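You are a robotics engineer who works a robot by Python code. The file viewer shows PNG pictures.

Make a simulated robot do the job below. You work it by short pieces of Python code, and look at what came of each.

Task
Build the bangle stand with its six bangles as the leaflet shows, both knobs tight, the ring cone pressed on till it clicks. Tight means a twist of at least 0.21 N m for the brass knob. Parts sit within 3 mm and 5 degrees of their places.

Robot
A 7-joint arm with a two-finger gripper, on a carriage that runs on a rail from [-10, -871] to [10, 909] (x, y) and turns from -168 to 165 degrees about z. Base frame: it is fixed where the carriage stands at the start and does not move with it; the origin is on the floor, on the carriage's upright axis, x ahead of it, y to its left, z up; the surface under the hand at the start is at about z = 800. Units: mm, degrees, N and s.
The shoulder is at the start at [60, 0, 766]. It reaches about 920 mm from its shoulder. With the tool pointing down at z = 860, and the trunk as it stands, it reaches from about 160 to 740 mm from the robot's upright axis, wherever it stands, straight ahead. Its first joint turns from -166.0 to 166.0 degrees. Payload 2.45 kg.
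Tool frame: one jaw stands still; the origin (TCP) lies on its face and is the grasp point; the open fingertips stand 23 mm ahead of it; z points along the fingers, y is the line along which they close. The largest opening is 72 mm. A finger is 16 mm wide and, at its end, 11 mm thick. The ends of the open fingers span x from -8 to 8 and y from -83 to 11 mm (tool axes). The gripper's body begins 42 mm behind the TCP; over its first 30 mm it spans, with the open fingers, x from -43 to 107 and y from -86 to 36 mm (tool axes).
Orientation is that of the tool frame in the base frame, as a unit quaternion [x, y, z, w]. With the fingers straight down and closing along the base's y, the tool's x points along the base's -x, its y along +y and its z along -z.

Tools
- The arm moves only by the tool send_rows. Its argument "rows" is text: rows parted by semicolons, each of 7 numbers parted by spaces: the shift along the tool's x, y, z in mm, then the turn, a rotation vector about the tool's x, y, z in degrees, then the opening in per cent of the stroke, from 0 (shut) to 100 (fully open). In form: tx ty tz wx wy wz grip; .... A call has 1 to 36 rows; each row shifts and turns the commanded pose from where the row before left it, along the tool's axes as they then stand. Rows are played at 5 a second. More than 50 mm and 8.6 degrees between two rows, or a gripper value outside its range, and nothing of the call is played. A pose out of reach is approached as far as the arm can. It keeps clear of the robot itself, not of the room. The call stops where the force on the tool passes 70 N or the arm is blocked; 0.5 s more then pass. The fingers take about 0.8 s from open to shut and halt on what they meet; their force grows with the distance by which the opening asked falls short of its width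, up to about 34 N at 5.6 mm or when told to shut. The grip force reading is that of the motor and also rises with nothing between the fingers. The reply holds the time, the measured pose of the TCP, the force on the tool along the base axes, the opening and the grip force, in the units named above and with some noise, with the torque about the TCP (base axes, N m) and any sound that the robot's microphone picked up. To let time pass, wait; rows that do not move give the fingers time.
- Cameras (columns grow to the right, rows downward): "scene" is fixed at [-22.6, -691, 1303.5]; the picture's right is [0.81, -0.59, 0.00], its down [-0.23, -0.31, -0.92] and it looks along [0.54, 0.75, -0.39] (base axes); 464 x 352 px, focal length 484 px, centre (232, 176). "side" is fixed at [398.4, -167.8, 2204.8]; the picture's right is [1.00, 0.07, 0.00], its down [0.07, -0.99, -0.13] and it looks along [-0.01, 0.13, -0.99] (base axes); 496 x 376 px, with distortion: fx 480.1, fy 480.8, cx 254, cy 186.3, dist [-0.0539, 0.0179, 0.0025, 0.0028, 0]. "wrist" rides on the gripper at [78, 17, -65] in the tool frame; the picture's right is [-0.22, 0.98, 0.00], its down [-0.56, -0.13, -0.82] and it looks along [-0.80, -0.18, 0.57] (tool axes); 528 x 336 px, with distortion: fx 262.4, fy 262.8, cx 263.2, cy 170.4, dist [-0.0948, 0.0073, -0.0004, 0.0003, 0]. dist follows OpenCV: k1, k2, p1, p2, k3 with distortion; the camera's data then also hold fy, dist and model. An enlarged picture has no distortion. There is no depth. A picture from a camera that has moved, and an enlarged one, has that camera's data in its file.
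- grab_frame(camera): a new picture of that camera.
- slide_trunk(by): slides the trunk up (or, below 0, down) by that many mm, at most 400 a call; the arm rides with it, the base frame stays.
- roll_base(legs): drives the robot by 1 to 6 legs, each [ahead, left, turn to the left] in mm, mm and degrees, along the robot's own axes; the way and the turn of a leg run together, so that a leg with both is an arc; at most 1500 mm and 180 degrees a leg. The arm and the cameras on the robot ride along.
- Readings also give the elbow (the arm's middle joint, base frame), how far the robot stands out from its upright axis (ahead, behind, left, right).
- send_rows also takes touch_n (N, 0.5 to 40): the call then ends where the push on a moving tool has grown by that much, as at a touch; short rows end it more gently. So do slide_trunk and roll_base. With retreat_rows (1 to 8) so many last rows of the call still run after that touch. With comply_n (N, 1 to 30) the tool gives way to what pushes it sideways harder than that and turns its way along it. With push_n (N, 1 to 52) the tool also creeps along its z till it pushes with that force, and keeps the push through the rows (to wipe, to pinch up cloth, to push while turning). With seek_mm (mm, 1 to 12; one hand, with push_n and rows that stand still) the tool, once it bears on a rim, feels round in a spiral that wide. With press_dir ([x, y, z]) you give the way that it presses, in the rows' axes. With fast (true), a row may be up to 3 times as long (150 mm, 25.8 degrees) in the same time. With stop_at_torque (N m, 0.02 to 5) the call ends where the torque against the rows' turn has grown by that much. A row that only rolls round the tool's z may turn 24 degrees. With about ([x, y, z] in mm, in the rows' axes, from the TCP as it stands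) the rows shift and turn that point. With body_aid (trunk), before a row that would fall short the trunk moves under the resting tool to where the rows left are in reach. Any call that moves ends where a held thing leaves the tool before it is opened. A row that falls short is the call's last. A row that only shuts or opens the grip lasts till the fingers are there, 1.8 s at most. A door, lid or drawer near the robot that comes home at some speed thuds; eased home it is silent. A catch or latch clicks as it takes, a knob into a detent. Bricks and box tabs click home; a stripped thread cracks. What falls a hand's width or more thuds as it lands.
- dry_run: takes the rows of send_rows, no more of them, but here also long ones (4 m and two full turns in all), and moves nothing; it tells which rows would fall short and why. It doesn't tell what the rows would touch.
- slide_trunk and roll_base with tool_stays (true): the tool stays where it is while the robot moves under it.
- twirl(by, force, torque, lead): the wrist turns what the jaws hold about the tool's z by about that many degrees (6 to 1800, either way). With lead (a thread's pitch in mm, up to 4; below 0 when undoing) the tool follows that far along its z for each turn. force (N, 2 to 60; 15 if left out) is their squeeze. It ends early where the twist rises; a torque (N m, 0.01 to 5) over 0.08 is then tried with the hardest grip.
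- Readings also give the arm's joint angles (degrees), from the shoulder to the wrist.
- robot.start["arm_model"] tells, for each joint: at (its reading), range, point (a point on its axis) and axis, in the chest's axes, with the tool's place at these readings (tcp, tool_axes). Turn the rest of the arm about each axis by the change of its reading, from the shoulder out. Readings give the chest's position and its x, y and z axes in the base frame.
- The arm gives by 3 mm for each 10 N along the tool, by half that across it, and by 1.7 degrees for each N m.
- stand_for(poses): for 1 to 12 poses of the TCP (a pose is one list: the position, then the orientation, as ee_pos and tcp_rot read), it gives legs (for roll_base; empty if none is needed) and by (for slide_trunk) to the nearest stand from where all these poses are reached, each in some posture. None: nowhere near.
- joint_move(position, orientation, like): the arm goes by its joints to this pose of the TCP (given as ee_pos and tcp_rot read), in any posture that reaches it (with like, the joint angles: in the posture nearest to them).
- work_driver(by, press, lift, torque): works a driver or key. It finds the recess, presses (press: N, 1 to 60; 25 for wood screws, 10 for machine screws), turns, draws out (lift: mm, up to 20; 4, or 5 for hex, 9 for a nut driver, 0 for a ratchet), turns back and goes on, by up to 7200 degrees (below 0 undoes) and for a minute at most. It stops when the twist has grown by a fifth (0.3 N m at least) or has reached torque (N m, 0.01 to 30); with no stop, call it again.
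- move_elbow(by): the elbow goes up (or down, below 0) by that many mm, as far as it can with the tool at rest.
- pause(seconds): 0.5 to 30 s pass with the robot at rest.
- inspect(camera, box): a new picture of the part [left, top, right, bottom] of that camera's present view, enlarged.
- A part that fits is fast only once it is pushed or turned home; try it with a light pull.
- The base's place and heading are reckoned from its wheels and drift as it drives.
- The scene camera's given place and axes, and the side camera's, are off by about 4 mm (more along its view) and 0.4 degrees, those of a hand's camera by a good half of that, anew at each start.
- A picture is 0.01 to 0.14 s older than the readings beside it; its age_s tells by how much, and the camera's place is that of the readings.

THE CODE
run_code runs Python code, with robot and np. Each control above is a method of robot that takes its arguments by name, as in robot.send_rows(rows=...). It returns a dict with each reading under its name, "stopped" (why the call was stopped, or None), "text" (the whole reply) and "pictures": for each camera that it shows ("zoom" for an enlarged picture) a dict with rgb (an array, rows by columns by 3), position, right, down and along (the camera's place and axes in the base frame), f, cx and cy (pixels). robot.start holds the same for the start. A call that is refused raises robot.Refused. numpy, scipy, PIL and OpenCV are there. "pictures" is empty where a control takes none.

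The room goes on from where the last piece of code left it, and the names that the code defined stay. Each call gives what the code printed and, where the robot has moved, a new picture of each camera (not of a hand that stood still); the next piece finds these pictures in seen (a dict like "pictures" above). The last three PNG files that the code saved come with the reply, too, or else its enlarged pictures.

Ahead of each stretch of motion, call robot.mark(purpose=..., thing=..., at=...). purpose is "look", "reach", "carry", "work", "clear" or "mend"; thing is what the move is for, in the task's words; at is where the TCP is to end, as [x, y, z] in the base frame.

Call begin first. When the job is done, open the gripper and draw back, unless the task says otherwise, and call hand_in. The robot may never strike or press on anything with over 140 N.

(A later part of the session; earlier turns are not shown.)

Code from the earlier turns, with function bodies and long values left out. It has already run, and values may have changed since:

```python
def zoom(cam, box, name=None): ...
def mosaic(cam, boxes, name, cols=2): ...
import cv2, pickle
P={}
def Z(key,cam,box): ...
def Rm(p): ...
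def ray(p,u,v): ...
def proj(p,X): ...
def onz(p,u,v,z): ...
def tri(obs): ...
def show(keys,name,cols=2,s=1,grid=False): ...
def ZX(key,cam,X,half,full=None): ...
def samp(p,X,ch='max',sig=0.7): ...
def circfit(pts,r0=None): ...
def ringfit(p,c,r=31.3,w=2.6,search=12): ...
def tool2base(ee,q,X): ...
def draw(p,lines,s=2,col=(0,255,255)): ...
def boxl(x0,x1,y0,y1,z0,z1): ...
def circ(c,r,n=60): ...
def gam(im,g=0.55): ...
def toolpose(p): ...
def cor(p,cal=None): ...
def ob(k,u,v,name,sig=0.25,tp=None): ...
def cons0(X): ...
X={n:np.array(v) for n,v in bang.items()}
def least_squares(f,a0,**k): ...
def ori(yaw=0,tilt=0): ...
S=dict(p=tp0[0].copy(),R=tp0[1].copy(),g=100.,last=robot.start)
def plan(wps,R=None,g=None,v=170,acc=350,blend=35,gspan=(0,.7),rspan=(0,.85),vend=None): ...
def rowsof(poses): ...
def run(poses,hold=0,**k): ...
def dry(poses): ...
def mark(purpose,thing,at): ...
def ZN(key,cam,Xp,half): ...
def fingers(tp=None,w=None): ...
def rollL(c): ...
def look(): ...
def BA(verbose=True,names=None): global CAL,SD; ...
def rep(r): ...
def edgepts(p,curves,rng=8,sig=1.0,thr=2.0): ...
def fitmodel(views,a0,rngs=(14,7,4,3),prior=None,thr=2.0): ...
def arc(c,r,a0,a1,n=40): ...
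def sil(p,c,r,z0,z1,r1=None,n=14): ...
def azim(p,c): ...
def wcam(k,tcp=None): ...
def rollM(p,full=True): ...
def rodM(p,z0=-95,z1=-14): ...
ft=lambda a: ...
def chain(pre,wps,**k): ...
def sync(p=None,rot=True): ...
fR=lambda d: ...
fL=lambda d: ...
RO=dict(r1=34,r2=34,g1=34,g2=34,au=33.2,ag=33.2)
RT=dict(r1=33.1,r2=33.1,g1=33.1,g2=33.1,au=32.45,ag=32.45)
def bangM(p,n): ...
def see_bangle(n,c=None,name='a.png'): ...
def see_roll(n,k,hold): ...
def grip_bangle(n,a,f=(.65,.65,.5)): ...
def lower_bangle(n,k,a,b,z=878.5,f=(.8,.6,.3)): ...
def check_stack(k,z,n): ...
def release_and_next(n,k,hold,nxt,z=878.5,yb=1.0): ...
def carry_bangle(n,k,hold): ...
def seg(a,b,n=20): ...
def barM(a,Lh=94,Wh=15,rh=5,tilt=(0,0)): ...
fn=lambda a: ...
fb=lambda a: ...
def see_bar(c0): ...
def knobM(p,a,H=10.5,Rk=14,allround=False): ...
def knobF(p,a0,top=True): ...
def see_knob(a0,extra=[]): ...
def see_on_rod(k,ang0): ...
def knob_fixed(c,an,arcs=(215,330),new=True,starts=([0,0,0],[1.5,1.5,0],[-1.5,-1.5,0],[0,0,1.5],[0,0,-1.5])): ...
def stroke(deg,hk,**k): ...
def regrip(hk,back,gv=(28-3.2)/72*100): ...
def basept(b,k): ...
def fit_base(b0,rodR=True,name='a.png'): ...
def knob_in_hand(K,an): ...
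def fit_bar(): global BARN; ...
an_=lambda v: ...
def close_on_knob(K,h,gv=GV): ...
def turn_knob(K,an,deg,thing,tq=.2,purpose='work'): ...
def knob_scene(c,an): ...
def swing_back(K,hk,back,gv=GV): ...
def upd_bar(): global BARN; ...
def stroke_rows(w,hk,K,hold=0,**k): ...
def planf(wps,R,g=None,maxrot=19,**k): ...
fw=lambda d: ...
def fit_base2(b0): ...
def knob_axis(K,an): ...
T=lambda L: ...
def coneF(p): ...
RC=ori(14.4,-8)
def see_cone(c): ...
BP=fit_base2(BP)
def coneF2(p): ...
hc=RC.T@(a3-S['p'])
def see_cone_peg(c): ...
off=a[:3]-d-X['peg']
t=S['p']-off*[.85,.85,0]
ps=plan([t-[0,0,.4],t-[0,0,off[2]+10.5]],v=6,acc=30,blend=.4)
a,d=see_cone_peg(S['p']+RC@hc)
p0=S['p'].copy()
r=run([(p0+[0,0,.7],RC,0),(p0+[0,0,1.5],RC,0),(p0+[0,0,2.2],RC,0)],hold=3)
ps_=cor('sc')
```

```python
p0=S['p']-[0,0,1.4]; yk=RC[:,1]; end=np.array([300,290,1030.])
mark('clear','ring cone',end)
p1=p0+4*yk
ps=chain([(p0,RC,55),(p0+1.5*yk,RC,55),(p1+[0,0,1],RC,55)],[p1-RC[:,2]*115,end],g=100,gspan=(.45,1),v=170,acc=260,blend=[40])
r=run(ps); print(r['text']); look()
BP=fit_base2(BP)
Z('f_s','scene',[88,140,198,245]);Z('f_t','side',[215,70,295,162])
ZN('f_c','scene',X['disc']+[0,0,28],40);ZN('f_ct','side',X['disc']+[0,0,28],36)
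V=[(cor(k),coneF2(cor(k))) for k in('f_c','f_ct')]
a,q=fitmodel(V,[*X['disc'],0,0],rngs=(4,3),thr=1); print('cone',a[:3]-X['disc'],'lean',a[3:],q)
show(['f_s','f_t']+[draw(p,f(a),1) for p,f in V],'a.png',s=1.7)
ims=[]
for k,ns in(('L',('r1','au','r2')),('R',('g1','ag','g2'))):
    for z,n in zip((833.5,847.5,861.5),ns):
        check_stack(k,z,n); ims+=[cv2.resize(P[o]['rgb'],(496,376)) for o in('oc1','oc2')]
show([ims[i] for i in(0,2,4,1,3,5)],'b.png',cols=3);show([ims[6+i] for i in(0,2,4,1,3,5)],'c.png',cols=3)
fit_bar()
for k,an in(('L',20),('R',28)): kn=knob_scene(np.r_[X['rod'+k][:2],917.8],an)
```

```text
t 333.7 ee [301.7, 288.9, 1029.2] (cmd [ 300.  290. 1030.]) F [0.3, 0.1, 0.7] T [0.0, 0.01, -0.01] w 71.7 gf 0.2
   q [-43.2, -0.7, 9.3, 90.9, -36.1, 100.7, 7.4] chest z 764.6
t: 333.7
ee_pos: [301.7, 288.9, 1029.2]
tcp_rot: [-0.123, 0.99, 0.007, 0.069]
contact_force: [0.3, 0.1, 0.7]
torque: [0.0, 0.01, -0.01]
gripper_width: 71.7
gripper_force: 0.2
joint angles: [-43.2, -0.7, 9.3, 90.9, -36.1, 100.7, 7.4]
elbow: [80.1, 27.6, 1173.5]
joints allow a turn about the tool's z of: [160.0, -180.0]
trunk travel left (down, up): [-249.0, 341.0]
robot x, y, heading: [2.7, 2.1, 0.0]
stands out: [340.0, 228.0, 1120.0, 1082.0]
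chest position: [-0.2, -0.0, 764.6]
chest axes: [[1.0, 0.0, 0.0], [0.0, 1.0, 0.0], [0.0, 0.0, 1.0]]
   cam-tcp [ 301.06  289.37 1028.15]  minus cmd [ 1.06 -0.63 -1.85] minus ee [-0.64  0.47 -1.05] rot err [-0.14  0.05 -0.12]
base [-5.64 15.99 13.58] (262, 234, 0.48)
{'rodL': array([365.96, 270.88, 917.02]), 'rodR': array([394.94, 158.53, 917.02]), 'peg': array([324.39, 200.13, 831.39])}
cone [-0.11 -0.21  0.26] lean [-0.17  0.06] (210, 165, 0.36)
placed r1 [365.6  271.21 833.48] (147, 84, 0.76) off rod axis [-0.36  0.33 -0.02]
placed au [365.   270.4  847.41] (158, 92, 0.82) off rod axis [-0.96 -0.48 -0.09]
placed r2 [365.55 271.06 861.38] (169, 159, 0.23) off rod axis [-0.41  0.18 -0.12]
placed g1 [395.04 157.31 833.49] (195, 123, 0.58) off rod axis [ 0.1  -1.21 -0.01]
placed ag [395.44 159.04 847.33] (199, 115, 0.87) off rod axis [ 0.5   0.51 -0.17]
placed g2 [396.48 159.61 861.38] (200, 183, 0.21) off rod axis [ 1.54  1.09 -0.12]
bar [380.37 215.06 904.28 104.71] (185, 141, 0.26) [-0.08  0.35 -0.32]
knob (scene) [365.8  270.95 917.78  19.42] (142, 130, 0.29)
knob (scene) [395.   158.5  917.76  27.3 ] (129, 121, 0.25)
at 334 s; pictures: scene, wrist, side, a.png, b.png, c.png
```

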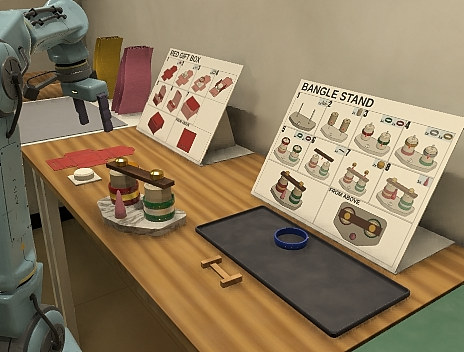

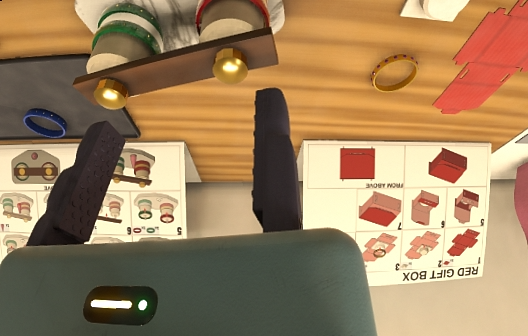

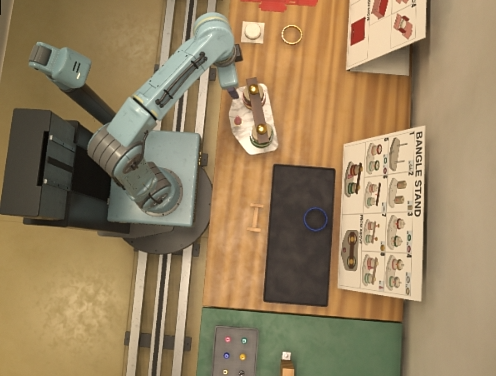

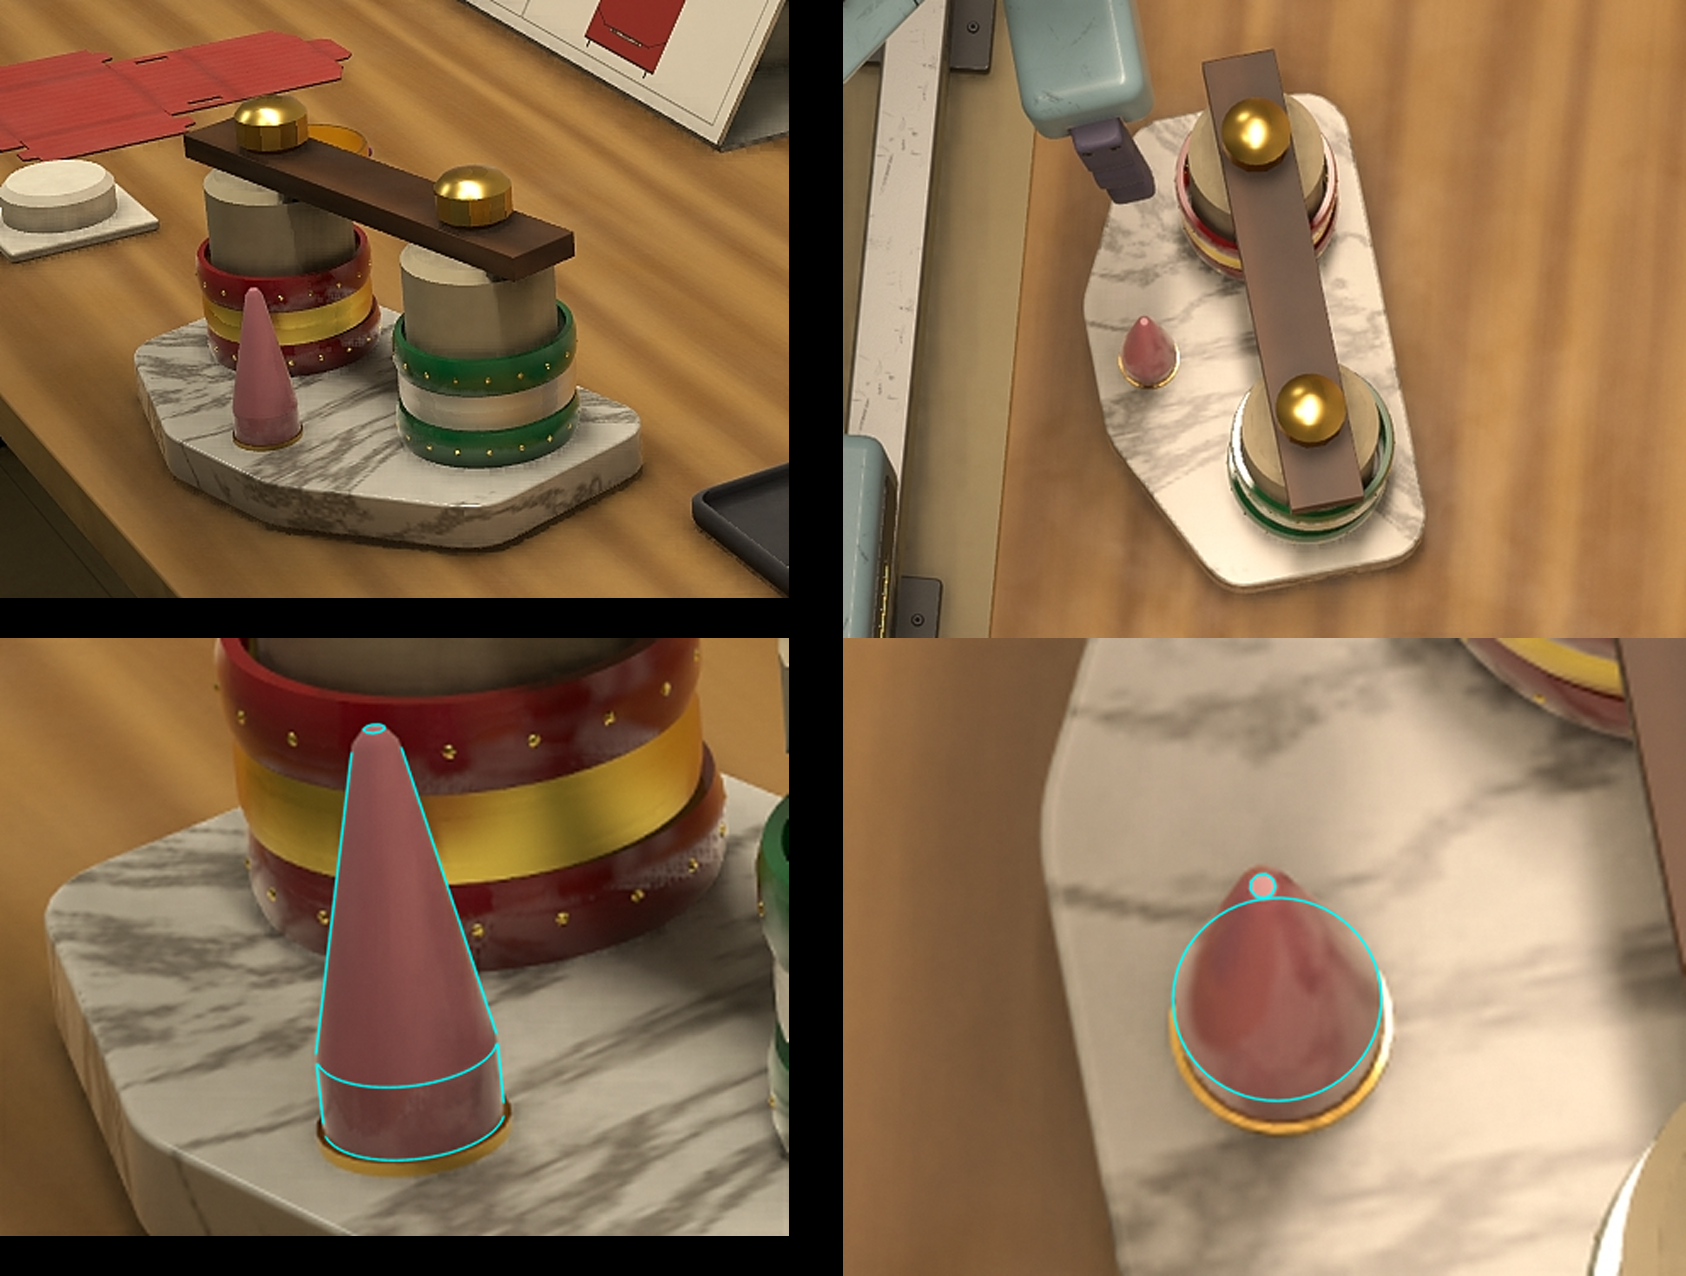

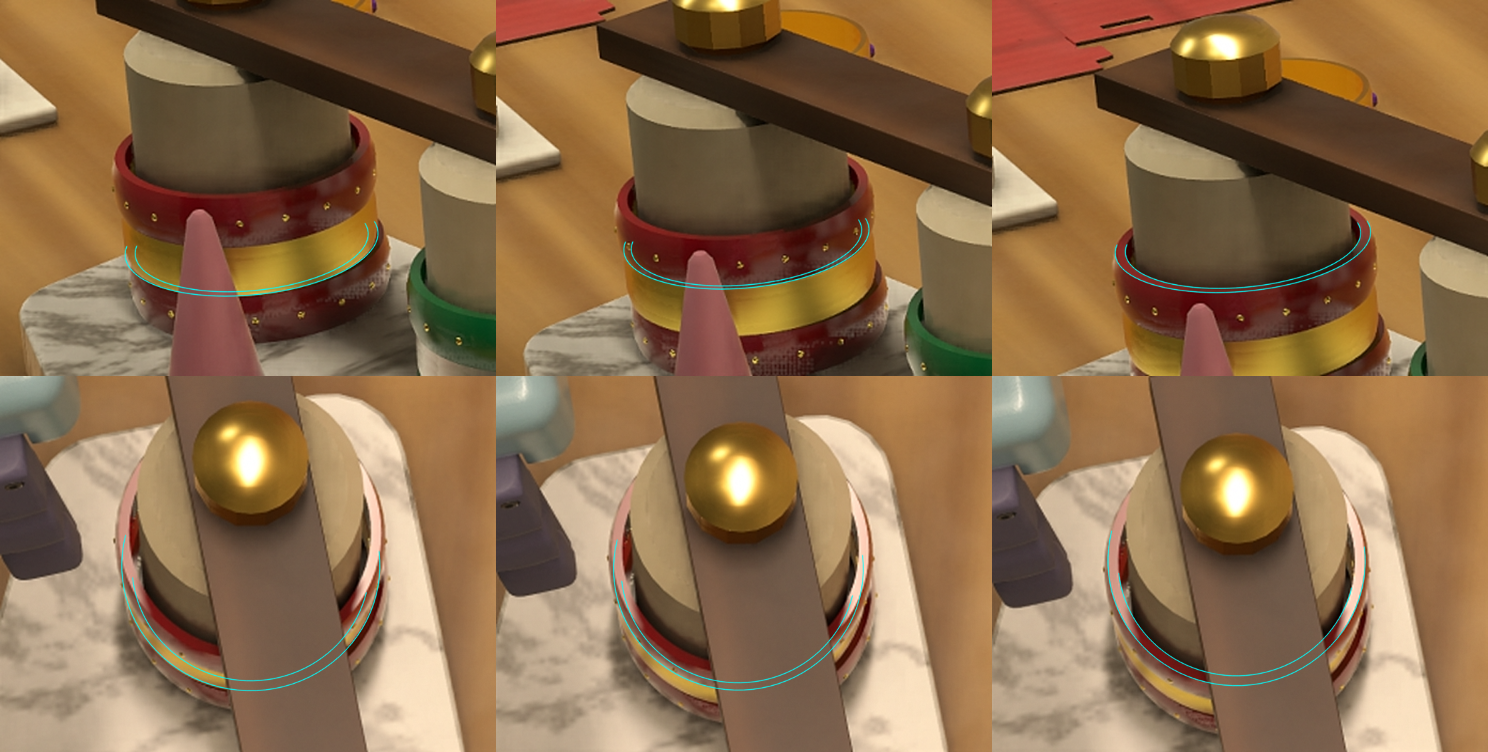

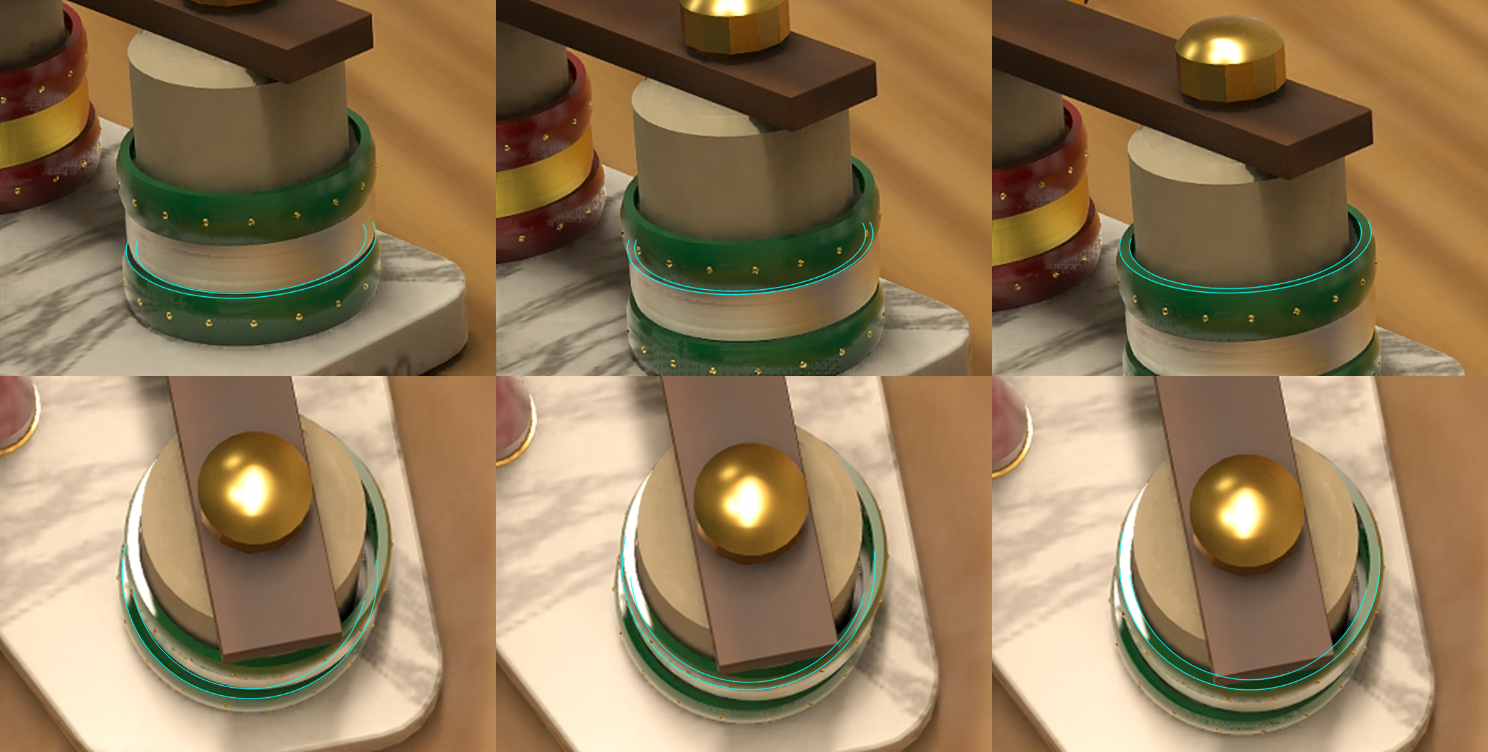

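```python
ims=[]
for k,ns in(('L',('r1','au')),('R',('g1','ag'))):
    c=np.r_[X['rod'+k][:2],838.]; ZN('q_s','scene',c,34); ps_=cor('q_s'); b=azim(ps_,c); L=[]
    for z,n in zip((833.4,847.4),ns):
        c=np.r_[X['rod'+k][:2],z]
        fs=lambda a:sil(ps_,np.r_[a,z],RO[n]-.1,-10,-4,n=12)+[arc(np.r_[a,z-14],RT[n],b-75,b+75,60)]
        best=None
        for d in([0,0],[1.5,0],[-1.5,0],[0,1.5],[0,-1.5]):
            a,q=fitmodel([(ps_,fs)],c[:2]+d,rngs=(6,3,3),thr=1,prior=[4,4])
            if best is None or q[1]>best[1][1]: best=(a,q)
        a,q=best; print(n,a-c[:2],round(float(np.linalg.norm(a-c[:2])),2),q); L+=fs(a)
    ims.append(draw(ps_,L,1.7))
show(ims,'a.png')
```

```text
r1 [ 1.24 -0.09] 1.24 (69, 56, 0.32)
au [-0.38 -0.08] 0.39 (73, 72, 0.22)
g1 [-0.18 -1.04] 1.05 (84, 71, 0.38)
ag [1.62 0.92] 1.86 (84, 84, 0.18)
at 334 s; pictures: a.png
```

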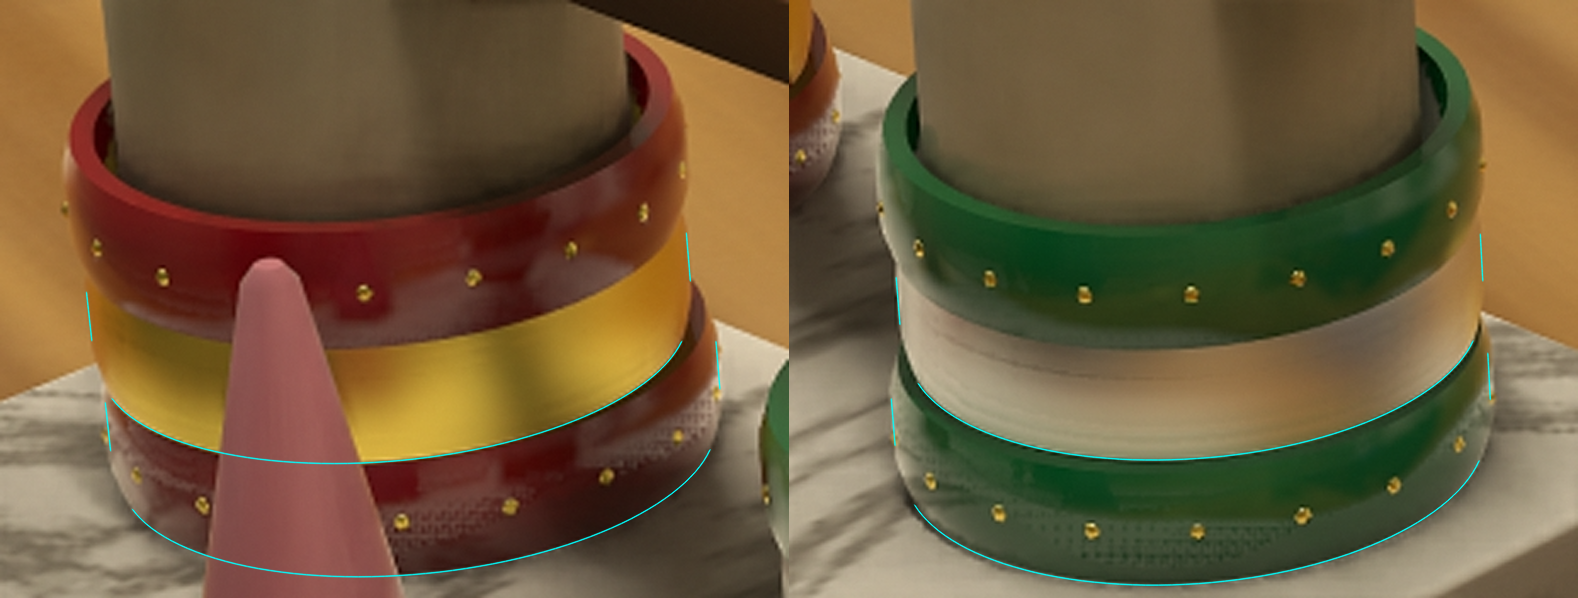

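Request:
hand_in()

```text
Handed in.
```

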